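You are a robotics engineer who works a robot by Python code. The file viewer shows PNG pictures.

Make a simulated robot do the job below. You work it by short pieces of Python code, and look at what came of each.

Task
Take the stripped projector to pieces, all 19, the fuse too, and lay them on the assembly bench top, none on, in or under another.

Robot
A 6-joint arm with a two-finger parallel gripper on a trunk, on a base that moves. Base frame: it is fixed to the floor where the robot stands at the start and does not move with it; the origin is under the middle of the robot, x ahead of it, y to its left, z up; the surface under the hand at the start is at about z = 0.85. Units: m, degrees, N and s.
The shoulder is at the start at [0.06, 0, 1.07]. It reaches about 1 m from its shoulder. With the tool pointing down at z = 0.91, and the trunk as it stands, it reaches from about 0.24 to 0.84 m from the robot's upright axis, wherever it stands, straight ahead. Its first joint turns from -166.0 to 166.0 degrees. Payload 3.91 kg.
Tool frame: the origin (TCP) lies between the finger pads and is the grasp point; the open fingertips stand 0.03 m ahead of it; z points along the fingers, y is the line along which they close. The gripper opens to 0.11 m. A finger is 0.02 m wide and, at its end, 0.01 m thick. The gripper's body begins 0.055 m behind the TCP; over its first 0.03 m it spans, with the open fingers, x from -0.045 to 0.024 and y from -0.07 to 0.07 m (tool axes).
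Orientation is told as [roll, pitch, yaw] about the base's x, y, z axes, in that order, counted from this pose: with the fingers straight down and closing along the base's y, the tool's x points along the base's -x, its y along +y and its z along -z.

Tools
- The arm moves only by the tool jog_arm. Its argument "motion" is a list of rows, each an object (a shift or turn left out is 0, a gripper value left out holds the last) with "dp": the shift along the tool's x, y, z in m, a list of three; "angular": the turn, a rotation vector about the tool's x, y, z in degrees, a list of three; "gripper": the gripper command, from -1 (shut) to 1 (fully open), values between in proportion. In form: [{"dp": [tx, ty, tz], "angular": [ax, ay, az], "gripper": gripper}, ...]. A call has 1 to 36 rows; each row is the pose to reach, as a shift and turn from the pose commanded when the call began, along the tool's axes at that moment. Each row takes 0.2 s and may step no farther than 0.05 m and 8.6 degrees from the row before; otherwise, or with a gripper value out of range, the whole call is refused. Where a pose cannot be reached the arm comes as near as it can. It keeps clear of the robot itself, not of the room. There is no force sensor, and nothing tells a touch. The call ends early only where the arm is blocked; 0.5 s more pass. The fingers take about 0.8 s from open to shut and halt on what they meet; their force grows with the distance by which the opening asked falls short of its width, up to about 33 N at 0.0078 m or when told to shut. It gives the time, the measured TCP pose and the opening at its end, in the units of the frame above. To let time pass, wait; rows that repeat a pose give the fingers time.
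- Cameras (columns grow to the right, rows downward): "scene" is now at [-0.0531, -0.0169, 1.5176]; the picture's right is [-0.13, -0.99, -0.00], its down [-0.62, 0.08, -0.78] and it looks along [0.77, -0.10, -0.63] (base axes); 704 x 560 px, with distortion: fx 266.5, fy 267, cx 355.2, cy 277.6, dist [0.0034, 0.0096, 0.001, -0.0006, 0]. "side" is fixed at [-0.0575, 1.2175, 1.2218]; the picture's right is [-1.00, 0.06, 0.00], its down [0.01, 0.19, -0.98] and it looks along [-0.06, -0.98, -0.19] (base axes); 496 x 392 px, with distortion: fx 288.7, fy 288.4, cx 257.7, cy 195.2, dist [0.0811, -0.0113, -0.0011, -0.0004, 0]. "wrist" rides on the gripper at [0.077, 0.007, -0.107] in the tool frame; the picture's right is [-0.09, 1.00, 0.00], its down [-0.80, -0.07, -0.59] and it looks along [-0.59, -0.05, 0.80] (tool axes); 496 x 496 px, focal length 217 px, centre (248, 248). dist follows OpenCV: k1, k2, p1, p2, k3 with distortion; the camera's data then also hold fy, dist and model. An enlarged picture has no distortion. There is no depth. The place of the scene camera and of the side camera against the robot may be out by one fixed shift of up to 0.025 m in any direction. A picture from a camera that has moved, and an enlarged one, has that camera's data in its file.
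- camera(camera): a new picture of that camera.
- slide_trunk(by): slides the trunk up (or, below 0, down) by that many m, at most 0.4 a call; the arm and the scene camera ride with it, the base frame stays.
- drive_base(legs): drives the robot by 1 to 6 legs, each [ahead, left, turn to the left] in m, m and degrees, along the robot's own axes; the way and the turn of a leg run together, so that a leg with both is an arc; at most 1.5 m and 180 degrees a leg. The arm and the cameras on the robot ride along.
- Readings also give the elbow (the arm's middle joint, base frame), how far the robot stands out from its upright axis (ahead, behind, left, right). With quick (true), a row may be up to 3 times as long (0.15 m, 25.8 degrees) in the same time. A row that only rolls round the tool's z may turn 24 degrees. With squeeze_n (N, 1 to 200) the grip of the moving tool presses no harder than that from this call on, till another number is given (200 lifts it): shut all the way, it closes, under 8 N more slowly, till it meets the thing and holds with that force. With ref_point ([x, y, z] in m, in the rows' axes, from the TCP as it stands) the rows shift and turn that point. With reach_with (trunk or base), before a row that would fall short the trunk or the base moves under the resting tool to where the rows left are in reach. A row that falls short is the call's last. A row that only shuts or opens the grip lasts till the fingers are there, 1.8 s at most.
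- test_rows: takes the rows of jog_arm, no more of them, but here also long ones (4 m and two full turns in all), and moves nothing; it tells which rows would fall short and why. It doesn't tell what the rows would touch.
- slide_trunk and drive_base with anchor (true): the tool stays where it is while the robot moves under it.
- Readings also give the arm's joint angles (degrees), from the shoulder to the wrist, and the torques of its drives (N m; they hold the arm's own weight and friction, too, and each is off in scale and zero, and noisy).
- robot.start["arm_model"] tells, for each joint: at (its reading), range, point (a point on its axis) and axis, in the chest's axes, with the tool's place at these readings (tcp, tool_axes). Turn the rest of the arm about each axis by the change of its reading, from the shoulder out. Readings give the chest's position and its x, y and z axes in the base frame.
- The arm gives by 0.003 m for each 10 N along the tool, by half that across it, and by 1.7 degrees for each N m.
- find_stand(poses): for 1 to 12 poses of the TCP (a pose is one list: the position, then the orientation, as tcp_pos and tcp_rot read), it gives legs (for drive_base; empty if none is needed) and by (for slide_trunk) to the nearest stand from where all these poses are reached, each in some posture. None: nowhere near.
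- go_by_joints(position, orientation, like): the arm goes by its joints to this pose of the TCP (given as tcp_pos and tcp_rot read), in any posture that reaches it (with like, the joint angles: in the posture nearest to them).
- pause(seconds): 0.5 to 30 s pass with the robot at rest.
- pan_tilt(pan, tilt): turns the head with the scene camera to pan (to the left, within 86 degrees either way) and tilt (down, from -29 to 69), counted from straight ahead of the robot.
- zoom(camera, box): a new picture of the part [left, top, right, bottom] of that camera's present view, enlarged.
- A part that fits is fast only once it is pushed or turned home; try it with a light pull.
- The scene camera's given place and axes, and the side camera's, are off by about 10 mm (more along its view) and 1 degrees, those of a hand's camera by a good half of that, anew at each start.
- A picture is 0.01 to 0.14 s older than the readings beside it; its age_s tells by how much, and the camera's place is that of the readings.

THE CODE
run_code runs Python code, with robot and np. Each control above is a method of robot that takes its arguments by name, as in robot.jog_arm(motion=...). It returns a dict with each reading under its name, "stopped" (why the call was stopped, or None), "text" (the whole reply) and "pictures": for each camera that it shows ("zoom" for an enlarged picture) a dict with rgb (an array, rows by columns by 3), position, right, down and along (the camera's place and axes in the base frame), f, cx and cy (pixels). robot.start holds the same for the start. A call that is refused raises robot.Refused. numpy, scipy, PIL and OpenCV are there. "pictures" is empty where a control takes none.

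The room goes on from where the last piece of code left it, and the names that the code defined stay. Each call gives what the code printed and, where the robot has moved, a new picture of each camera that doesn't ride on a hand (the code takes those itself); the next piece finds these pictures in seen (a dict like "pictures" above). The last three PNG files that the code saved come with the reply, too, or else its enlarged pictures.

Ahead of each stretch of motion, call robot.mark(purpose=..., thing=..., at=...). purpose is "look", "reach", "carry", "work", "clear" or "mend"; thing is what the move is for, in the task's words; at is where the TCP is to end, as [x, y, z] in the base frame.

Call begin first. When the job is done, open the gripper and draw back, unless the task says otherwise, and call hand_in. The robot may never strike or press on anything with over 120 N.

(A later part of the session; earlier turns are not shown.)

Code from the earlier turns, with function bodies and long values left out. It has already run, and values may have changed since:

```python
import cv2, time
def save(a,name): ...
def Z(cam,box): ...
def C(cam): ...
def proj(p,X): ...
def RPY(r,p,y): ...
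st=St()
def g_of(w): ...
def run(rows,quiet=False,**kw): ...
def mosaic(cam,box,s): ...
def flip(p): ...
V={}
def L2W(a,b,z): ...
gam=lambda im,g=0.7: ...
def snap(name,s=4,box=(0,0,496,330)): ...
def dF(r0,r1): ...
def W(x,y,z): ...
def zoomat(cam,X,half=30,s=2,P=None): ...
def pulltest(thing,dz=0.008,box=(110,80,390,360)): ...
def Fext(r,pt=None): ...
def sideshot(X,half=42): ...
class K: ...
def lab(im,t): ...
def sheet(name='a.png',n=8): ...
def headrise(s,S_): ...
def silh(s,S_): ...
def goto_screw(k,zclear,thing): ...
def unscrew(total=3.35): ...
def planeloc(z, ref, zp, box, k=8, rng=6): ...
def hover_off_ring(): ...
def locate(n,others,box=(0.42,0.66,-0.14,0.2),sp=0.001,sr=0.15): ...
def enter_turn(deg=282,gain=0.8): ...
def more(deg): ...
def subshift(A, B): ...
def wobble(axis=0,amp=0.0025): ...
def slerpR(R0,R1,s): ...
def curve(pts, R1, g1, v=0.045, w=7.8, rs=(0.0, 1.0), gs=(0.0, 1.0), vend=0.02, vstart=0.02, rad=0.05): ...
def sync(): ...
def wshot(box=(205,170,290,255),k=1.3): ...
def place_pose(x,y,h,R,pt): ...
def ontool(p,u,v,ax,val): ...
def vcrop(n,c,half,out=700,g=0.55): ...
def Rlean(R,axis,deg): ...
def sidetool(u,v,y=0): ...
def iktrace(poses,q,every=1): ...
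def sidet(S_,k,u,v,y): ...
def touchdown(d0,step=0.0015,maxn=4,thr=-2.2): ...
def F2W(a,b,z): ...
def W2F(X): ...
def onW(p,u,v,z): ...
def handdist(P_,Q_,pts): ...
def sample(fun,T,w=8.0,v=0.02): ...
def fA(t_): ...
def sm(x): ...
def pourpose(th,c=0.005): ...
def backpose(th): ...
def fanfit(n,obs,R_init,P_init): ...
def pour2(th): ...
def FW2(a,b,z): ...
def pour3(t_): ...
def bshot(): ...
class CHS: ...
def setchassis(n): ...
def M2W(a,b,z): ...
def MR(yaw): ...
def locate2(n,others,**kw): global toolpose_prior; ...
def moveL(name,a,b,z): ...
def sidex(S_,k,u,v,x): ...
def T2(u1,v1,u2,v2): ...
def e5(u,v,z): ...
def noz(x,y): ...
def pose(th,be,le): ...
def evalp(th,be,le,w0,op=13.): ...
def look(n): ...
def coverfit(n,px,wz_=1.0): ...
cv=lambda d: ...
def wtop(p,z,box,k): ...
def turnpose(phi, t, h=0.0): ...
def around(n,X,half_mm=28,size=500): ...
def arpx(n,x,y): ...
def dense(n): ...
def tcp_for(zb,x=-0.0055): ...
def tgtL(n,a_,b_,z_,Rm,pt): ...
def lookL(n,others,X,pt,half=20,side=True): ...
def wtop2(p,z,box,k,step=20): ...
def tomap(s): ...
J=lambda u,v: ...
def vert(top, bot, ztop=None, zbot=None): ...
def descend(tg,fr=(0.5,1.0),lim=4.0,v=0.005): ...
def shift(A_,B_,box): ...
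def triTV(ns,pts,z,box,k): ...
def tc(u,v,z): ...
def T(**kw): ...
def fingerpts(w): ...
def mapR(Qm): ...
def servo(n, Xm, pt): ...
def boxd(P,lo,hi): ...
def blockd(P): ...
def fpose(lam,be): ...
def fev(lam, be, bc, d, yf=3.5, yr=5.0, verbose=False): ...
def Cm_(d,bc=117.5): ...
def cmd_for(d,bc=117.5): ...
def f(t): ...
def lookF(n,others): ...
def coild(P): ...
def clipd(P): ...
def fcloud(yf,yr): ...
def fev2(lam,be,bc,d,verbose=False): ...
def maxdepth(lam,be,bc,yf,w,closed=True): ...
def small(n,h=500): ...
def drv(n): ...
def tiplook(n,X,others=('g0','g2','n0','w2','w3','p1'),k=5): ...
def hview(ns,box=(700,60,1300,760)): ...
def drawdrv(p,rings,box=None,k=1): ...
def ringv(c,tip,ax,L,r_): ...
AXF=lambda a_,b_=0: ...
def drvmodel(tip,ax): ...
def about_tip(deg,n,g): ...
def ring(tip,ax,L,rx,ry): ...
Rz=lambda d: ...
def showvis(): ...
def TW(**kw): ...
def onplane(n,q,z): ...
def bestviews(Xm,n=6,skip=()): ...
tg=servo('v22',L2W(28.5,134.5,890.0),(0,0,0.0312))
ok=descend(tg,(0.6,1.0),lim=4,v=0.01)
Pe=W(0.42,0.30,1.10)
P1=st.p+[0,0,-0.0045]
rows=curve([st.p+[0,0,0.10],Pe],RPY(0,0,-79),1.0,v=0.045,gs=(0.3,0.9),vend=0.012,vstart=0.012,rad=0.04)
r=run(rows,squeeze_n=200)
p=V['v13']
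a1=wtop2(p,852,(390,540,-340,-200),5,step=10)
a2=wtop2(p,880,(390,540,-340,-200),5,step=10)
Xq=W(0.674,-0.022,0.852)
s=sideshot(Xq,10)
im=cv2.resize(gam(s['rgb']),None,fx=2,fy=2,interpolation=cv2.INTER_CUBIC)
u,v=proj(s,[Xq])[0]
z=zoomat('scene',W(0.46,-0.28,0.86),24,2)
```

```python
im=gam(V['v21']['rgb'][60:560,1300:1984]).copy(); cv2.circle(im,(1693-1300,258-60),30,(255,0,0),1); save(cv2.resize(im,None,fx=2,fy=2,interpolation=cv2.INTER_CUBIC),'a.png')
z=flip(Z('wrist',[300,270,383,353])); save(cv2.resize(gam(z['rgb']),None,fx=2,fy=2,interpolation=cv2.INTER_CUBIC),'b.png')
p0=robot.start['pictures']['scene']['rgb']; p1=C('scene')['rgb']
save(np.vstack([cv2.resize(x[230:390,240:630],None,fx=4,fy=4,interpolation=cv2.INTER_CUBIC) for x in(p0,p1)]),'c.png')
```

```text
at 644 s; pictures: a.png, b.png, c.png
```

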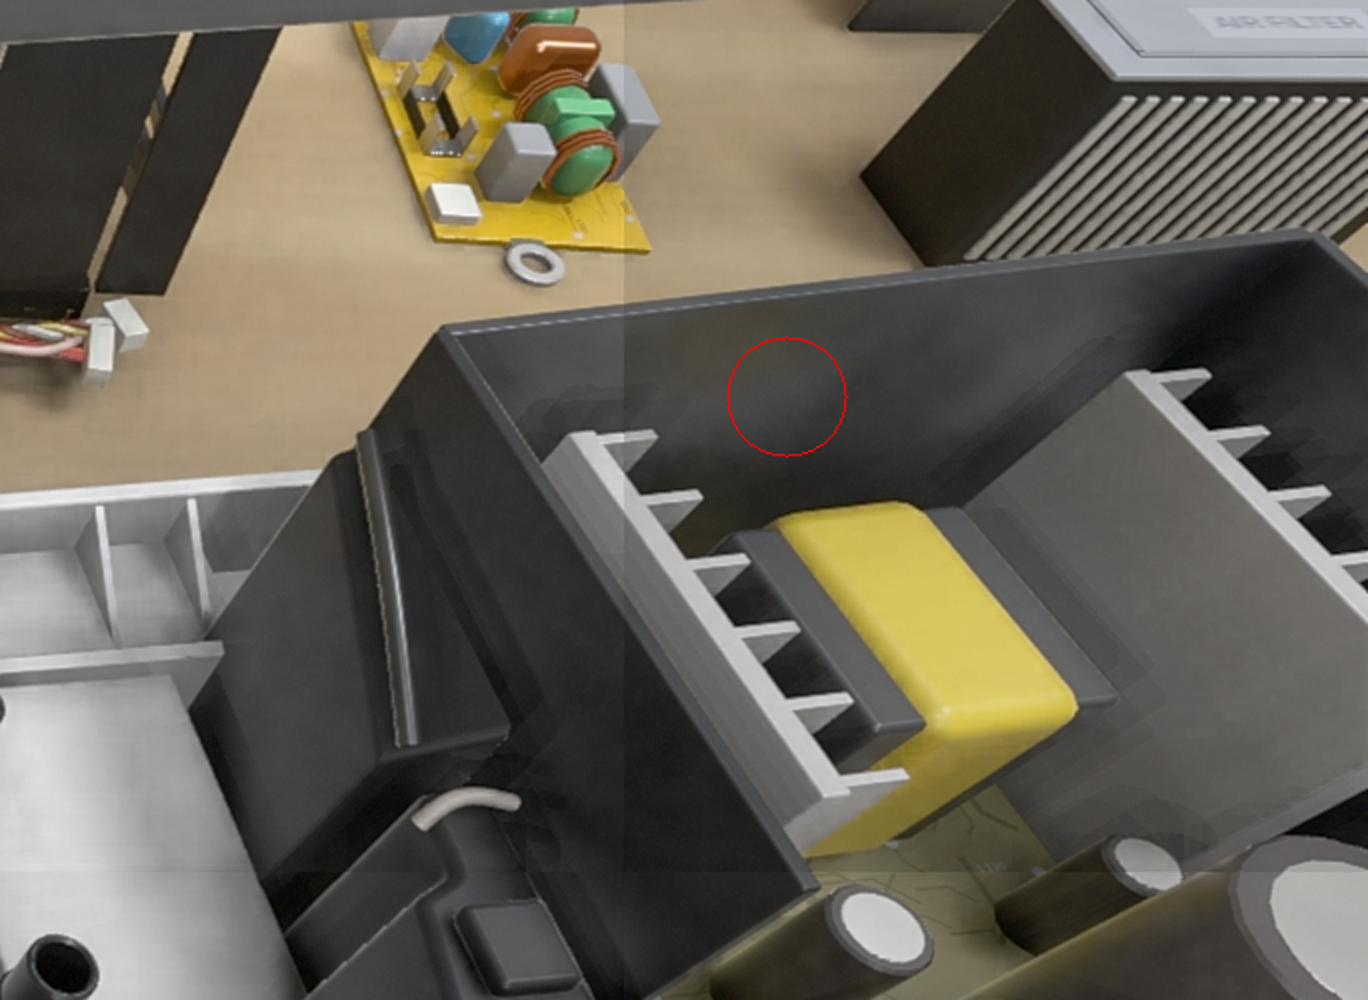

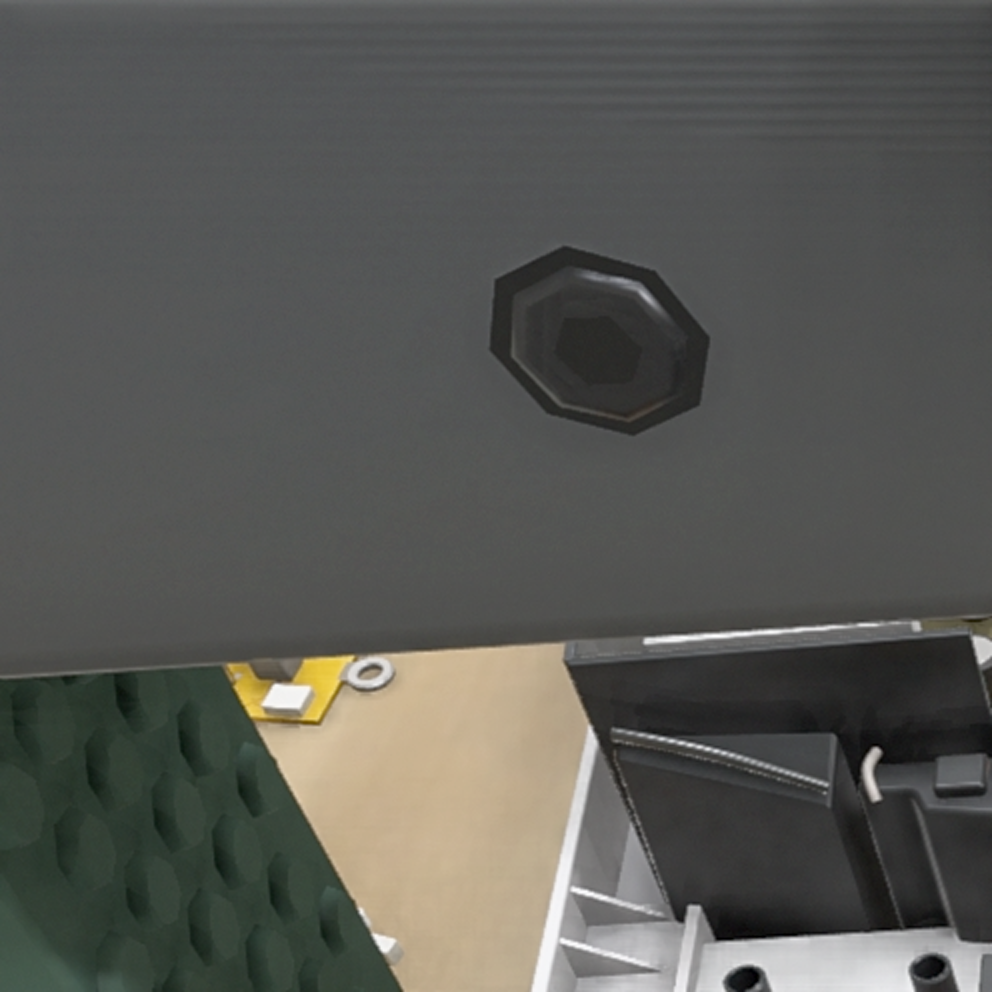

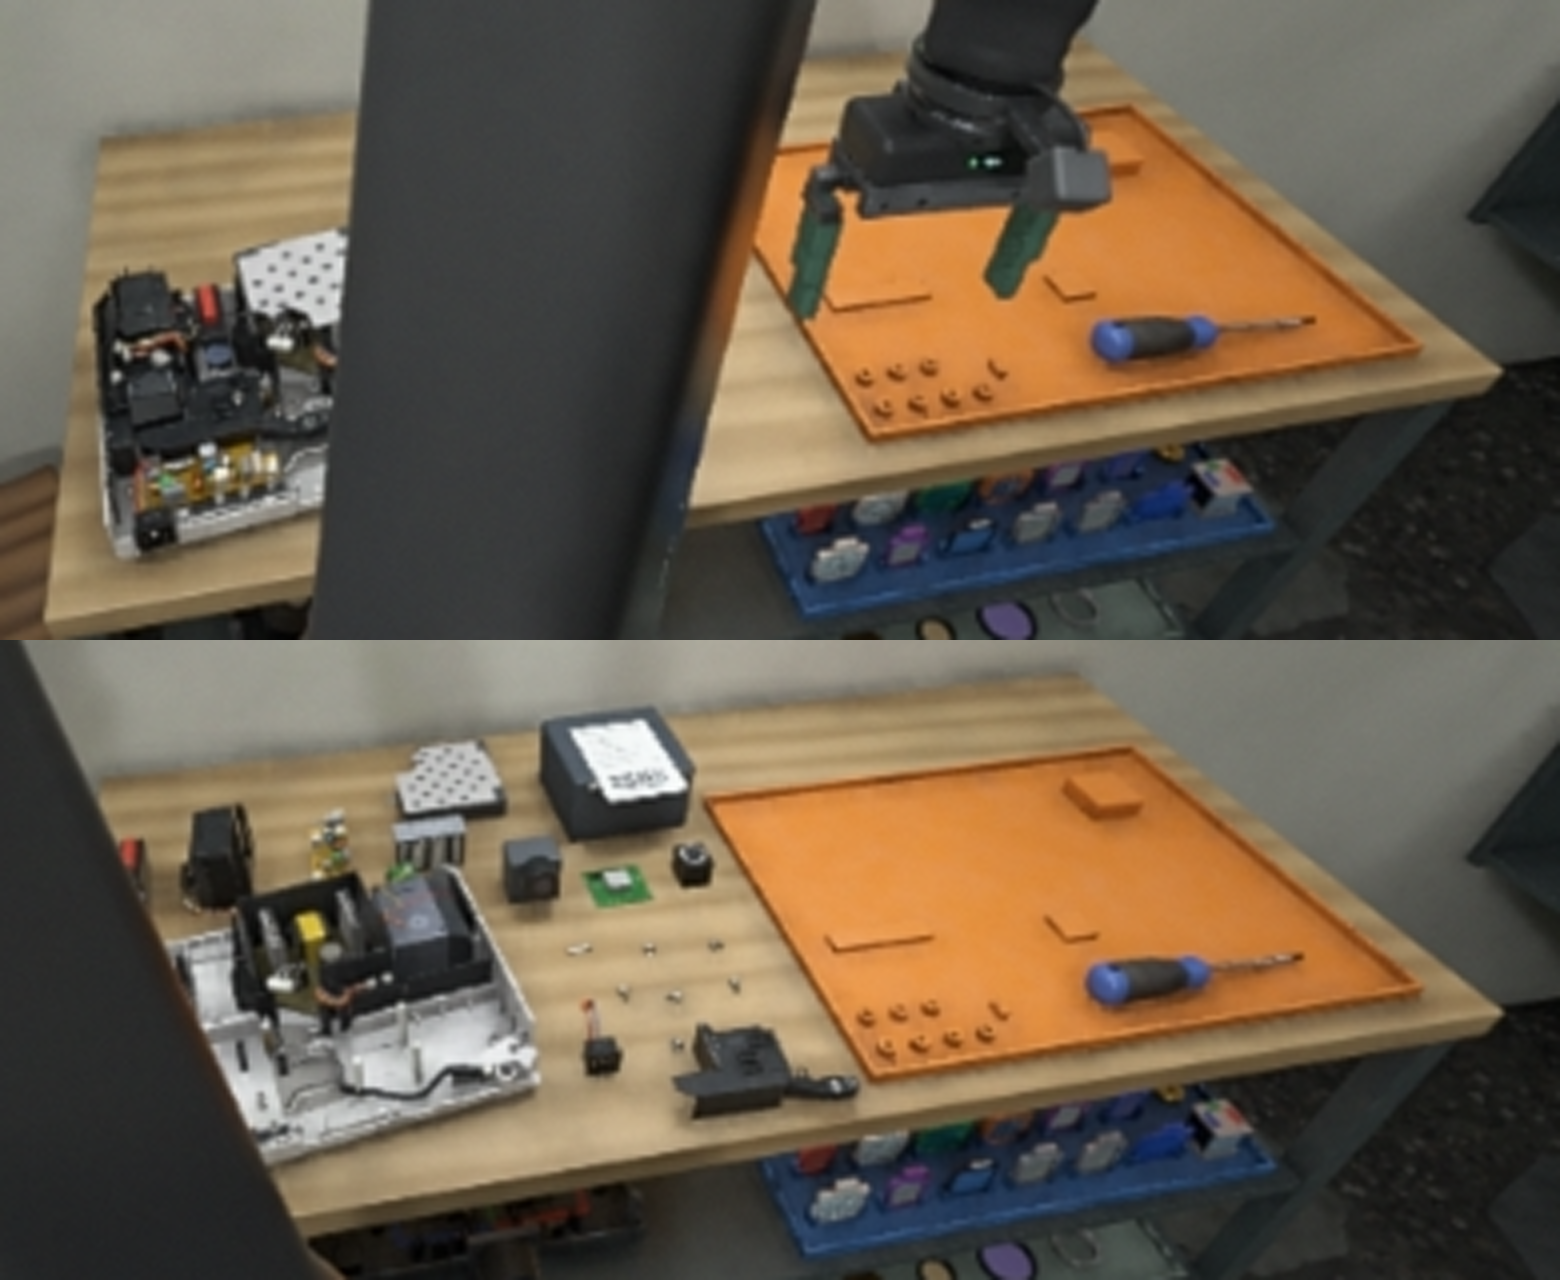

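```python
from PIL import Image
import numpy as np
r1=robot.camera(camera="scene")
p=r1["pictures"]["scene"]
print({k:(v if k!='rgb' else v.shape) for k,v in p.items()})
def proj_(p,X):
    d=np.array(X)-np.array(p['position'])
    z=d@np.array(p['along'])
    return p['cx']+p['f']*(d@np.array(p['right']))/z, p['cy']+p['f']*(d@np.array(p['down']))/z
print(proj_(p,[0.674,-0.022,0.85]), proj_(p,[0.4,0.5,0.85]), proj_(p,[0.4,-0.5,0.85]), proj_(p,[0.85,0.5,0.85]), proj_(p,[0.85,-0.5,0.85]))
z=robot.zoom(camera="scene",box=[170,190,510,420])
Image.fromarray(z["pictures"]["zoom"]["rgb"]).save("final_scene.png")
w=robot.camera(camera="wrist")
Image.fromarray(w["pictures"]["wrist"]["rgb"]).resize((992,992),Image.LANCZOS).save("final_wrist.png")
s=robot.camera(camera="side")
Image.fromarray(s["pictures"]["side"]["rgb"]).resize((992,784),Image.LANCZOS).save("final_side.png")
print(r1["text"][:800])
```

```text
{'position': array([-0.0531, -0.0139,  1.5177]), 'right': array([-0.1323, -0.9912,  0.0011]), 'down': array([-0.6204,  0.082 , -0.78  ]), 'along': array([ 0.7731, -0.1039, -0.6258]), 'f': 266.5, 'cx': 355.2, 'cy': 277.6, 'fy': 267.0, 'dist': array([ 0.0034,  0.0096,  0.001 , -0.0006,  0.    ]), 'model': 'radial', 'age_s': 0.03, 'rgb': (560, 704, 3)}
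(np.float64(331.04429635176973), np.float64(296.3615967655118)) (np.float64(142.64802003671076), np.float64(382.68802583123255)) (np.float64(492.2980873909962), np.float64(342.65640832476083)) (np.float64(197.3041076543902), np.float64(278.26774530196553)) (np.float64(437.81057060532544), np.float64(259.47507946797776))
taken
at 644 s; pictures: final_scene.png, final_wrist.png, final_side.png
```

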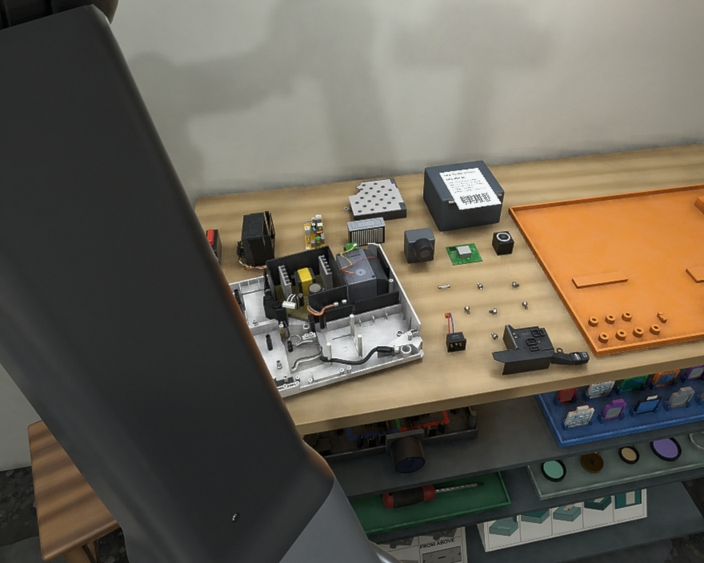

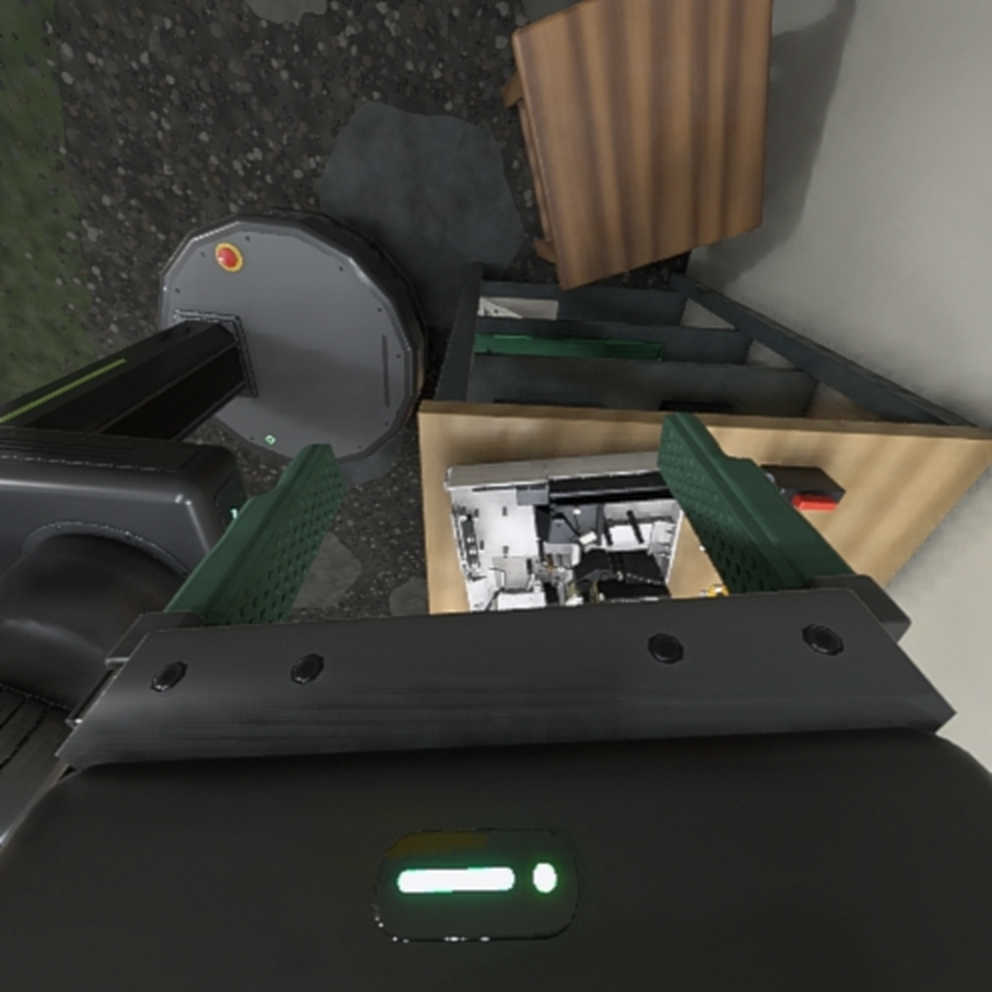

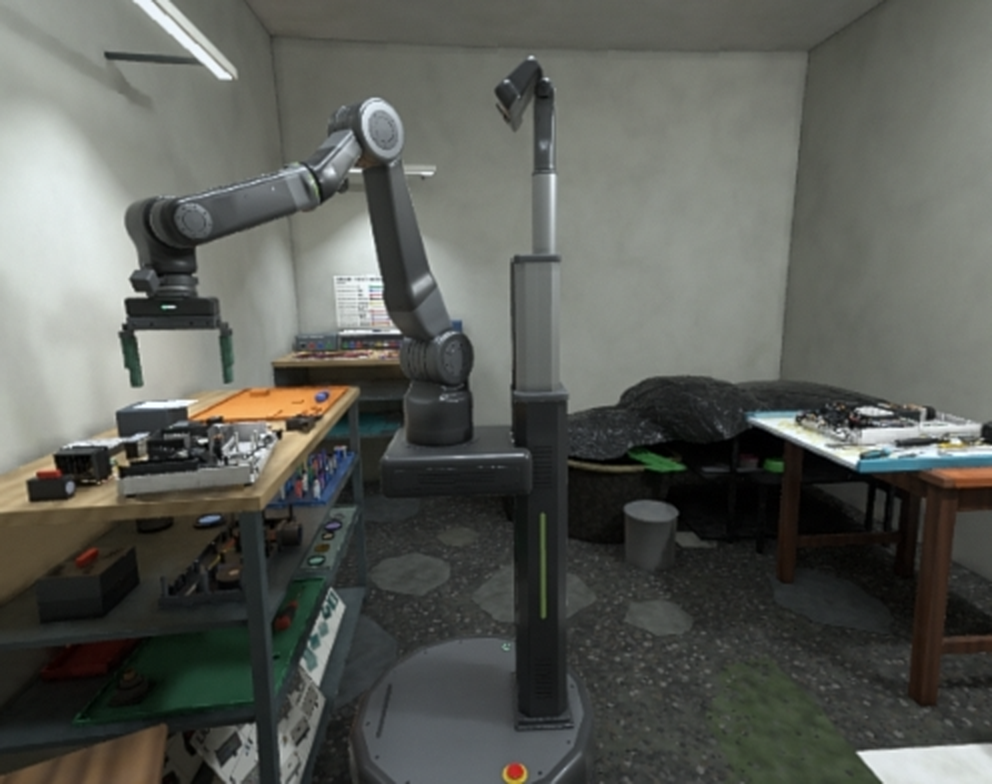

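```python
ps=s["pictures"]["side"]
u,v=proj_(ps,[0.674,-0.022,0.853]); print(u,v)
z1=robot.zoom(camera="side",box=[max(0,int(u)-45),int(v)-35,int(u)+45,int(v)+35])
Image.fromarray(z1["pictures"]["zoom"]["rgb"]).save("final_side_zoom.png")
u,v=proj_(p,[0.674,-0.022,0.853])
z2=robot.zoom(camera="scene",box=[int(u)-55,int(v)-50,int(u)+55,int(v)+38])
Image.fromarray(z2["pictures"]["zoom"]["rgb"]).save("final_scene_zoom.png")
z3=robot.zoom(camera="scene",box=[360,285,470,380])
Image.fromarray(z3["pictures"]["zoom"]["rgb"]).save("final_scene_zoom2.png")
```

```text
69.82467867656288 228.13083571763
at 644 s; pictures: final_side_zoom.png, final_scene_zoom.png, final_scene_zoom2.png
```

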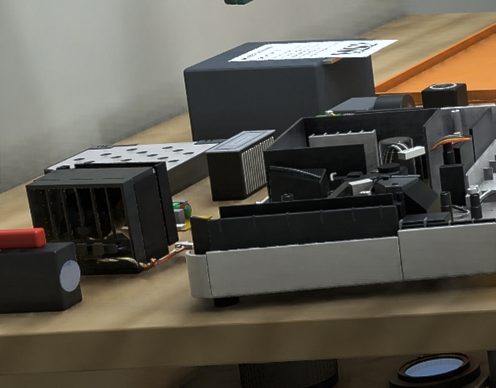

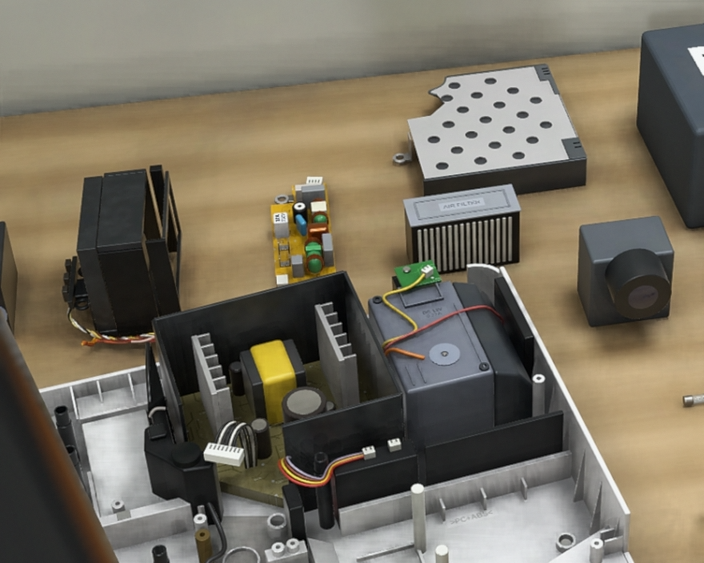

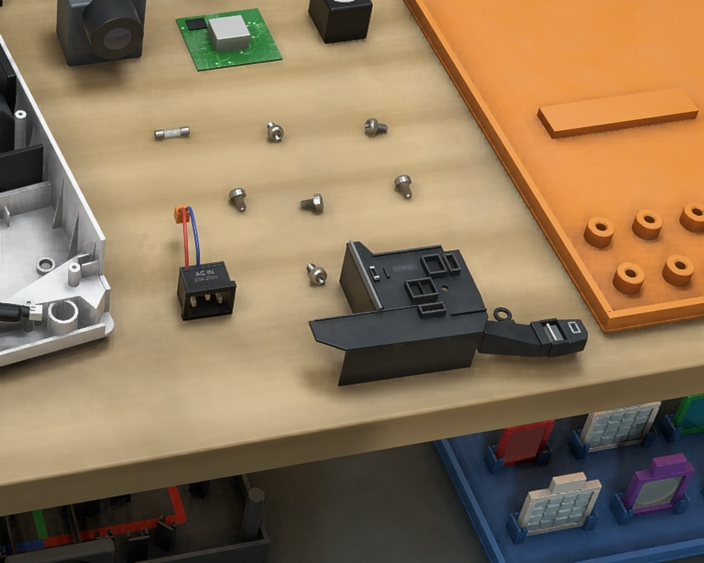

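Request:
hand_in()

```text
Handed in.
```

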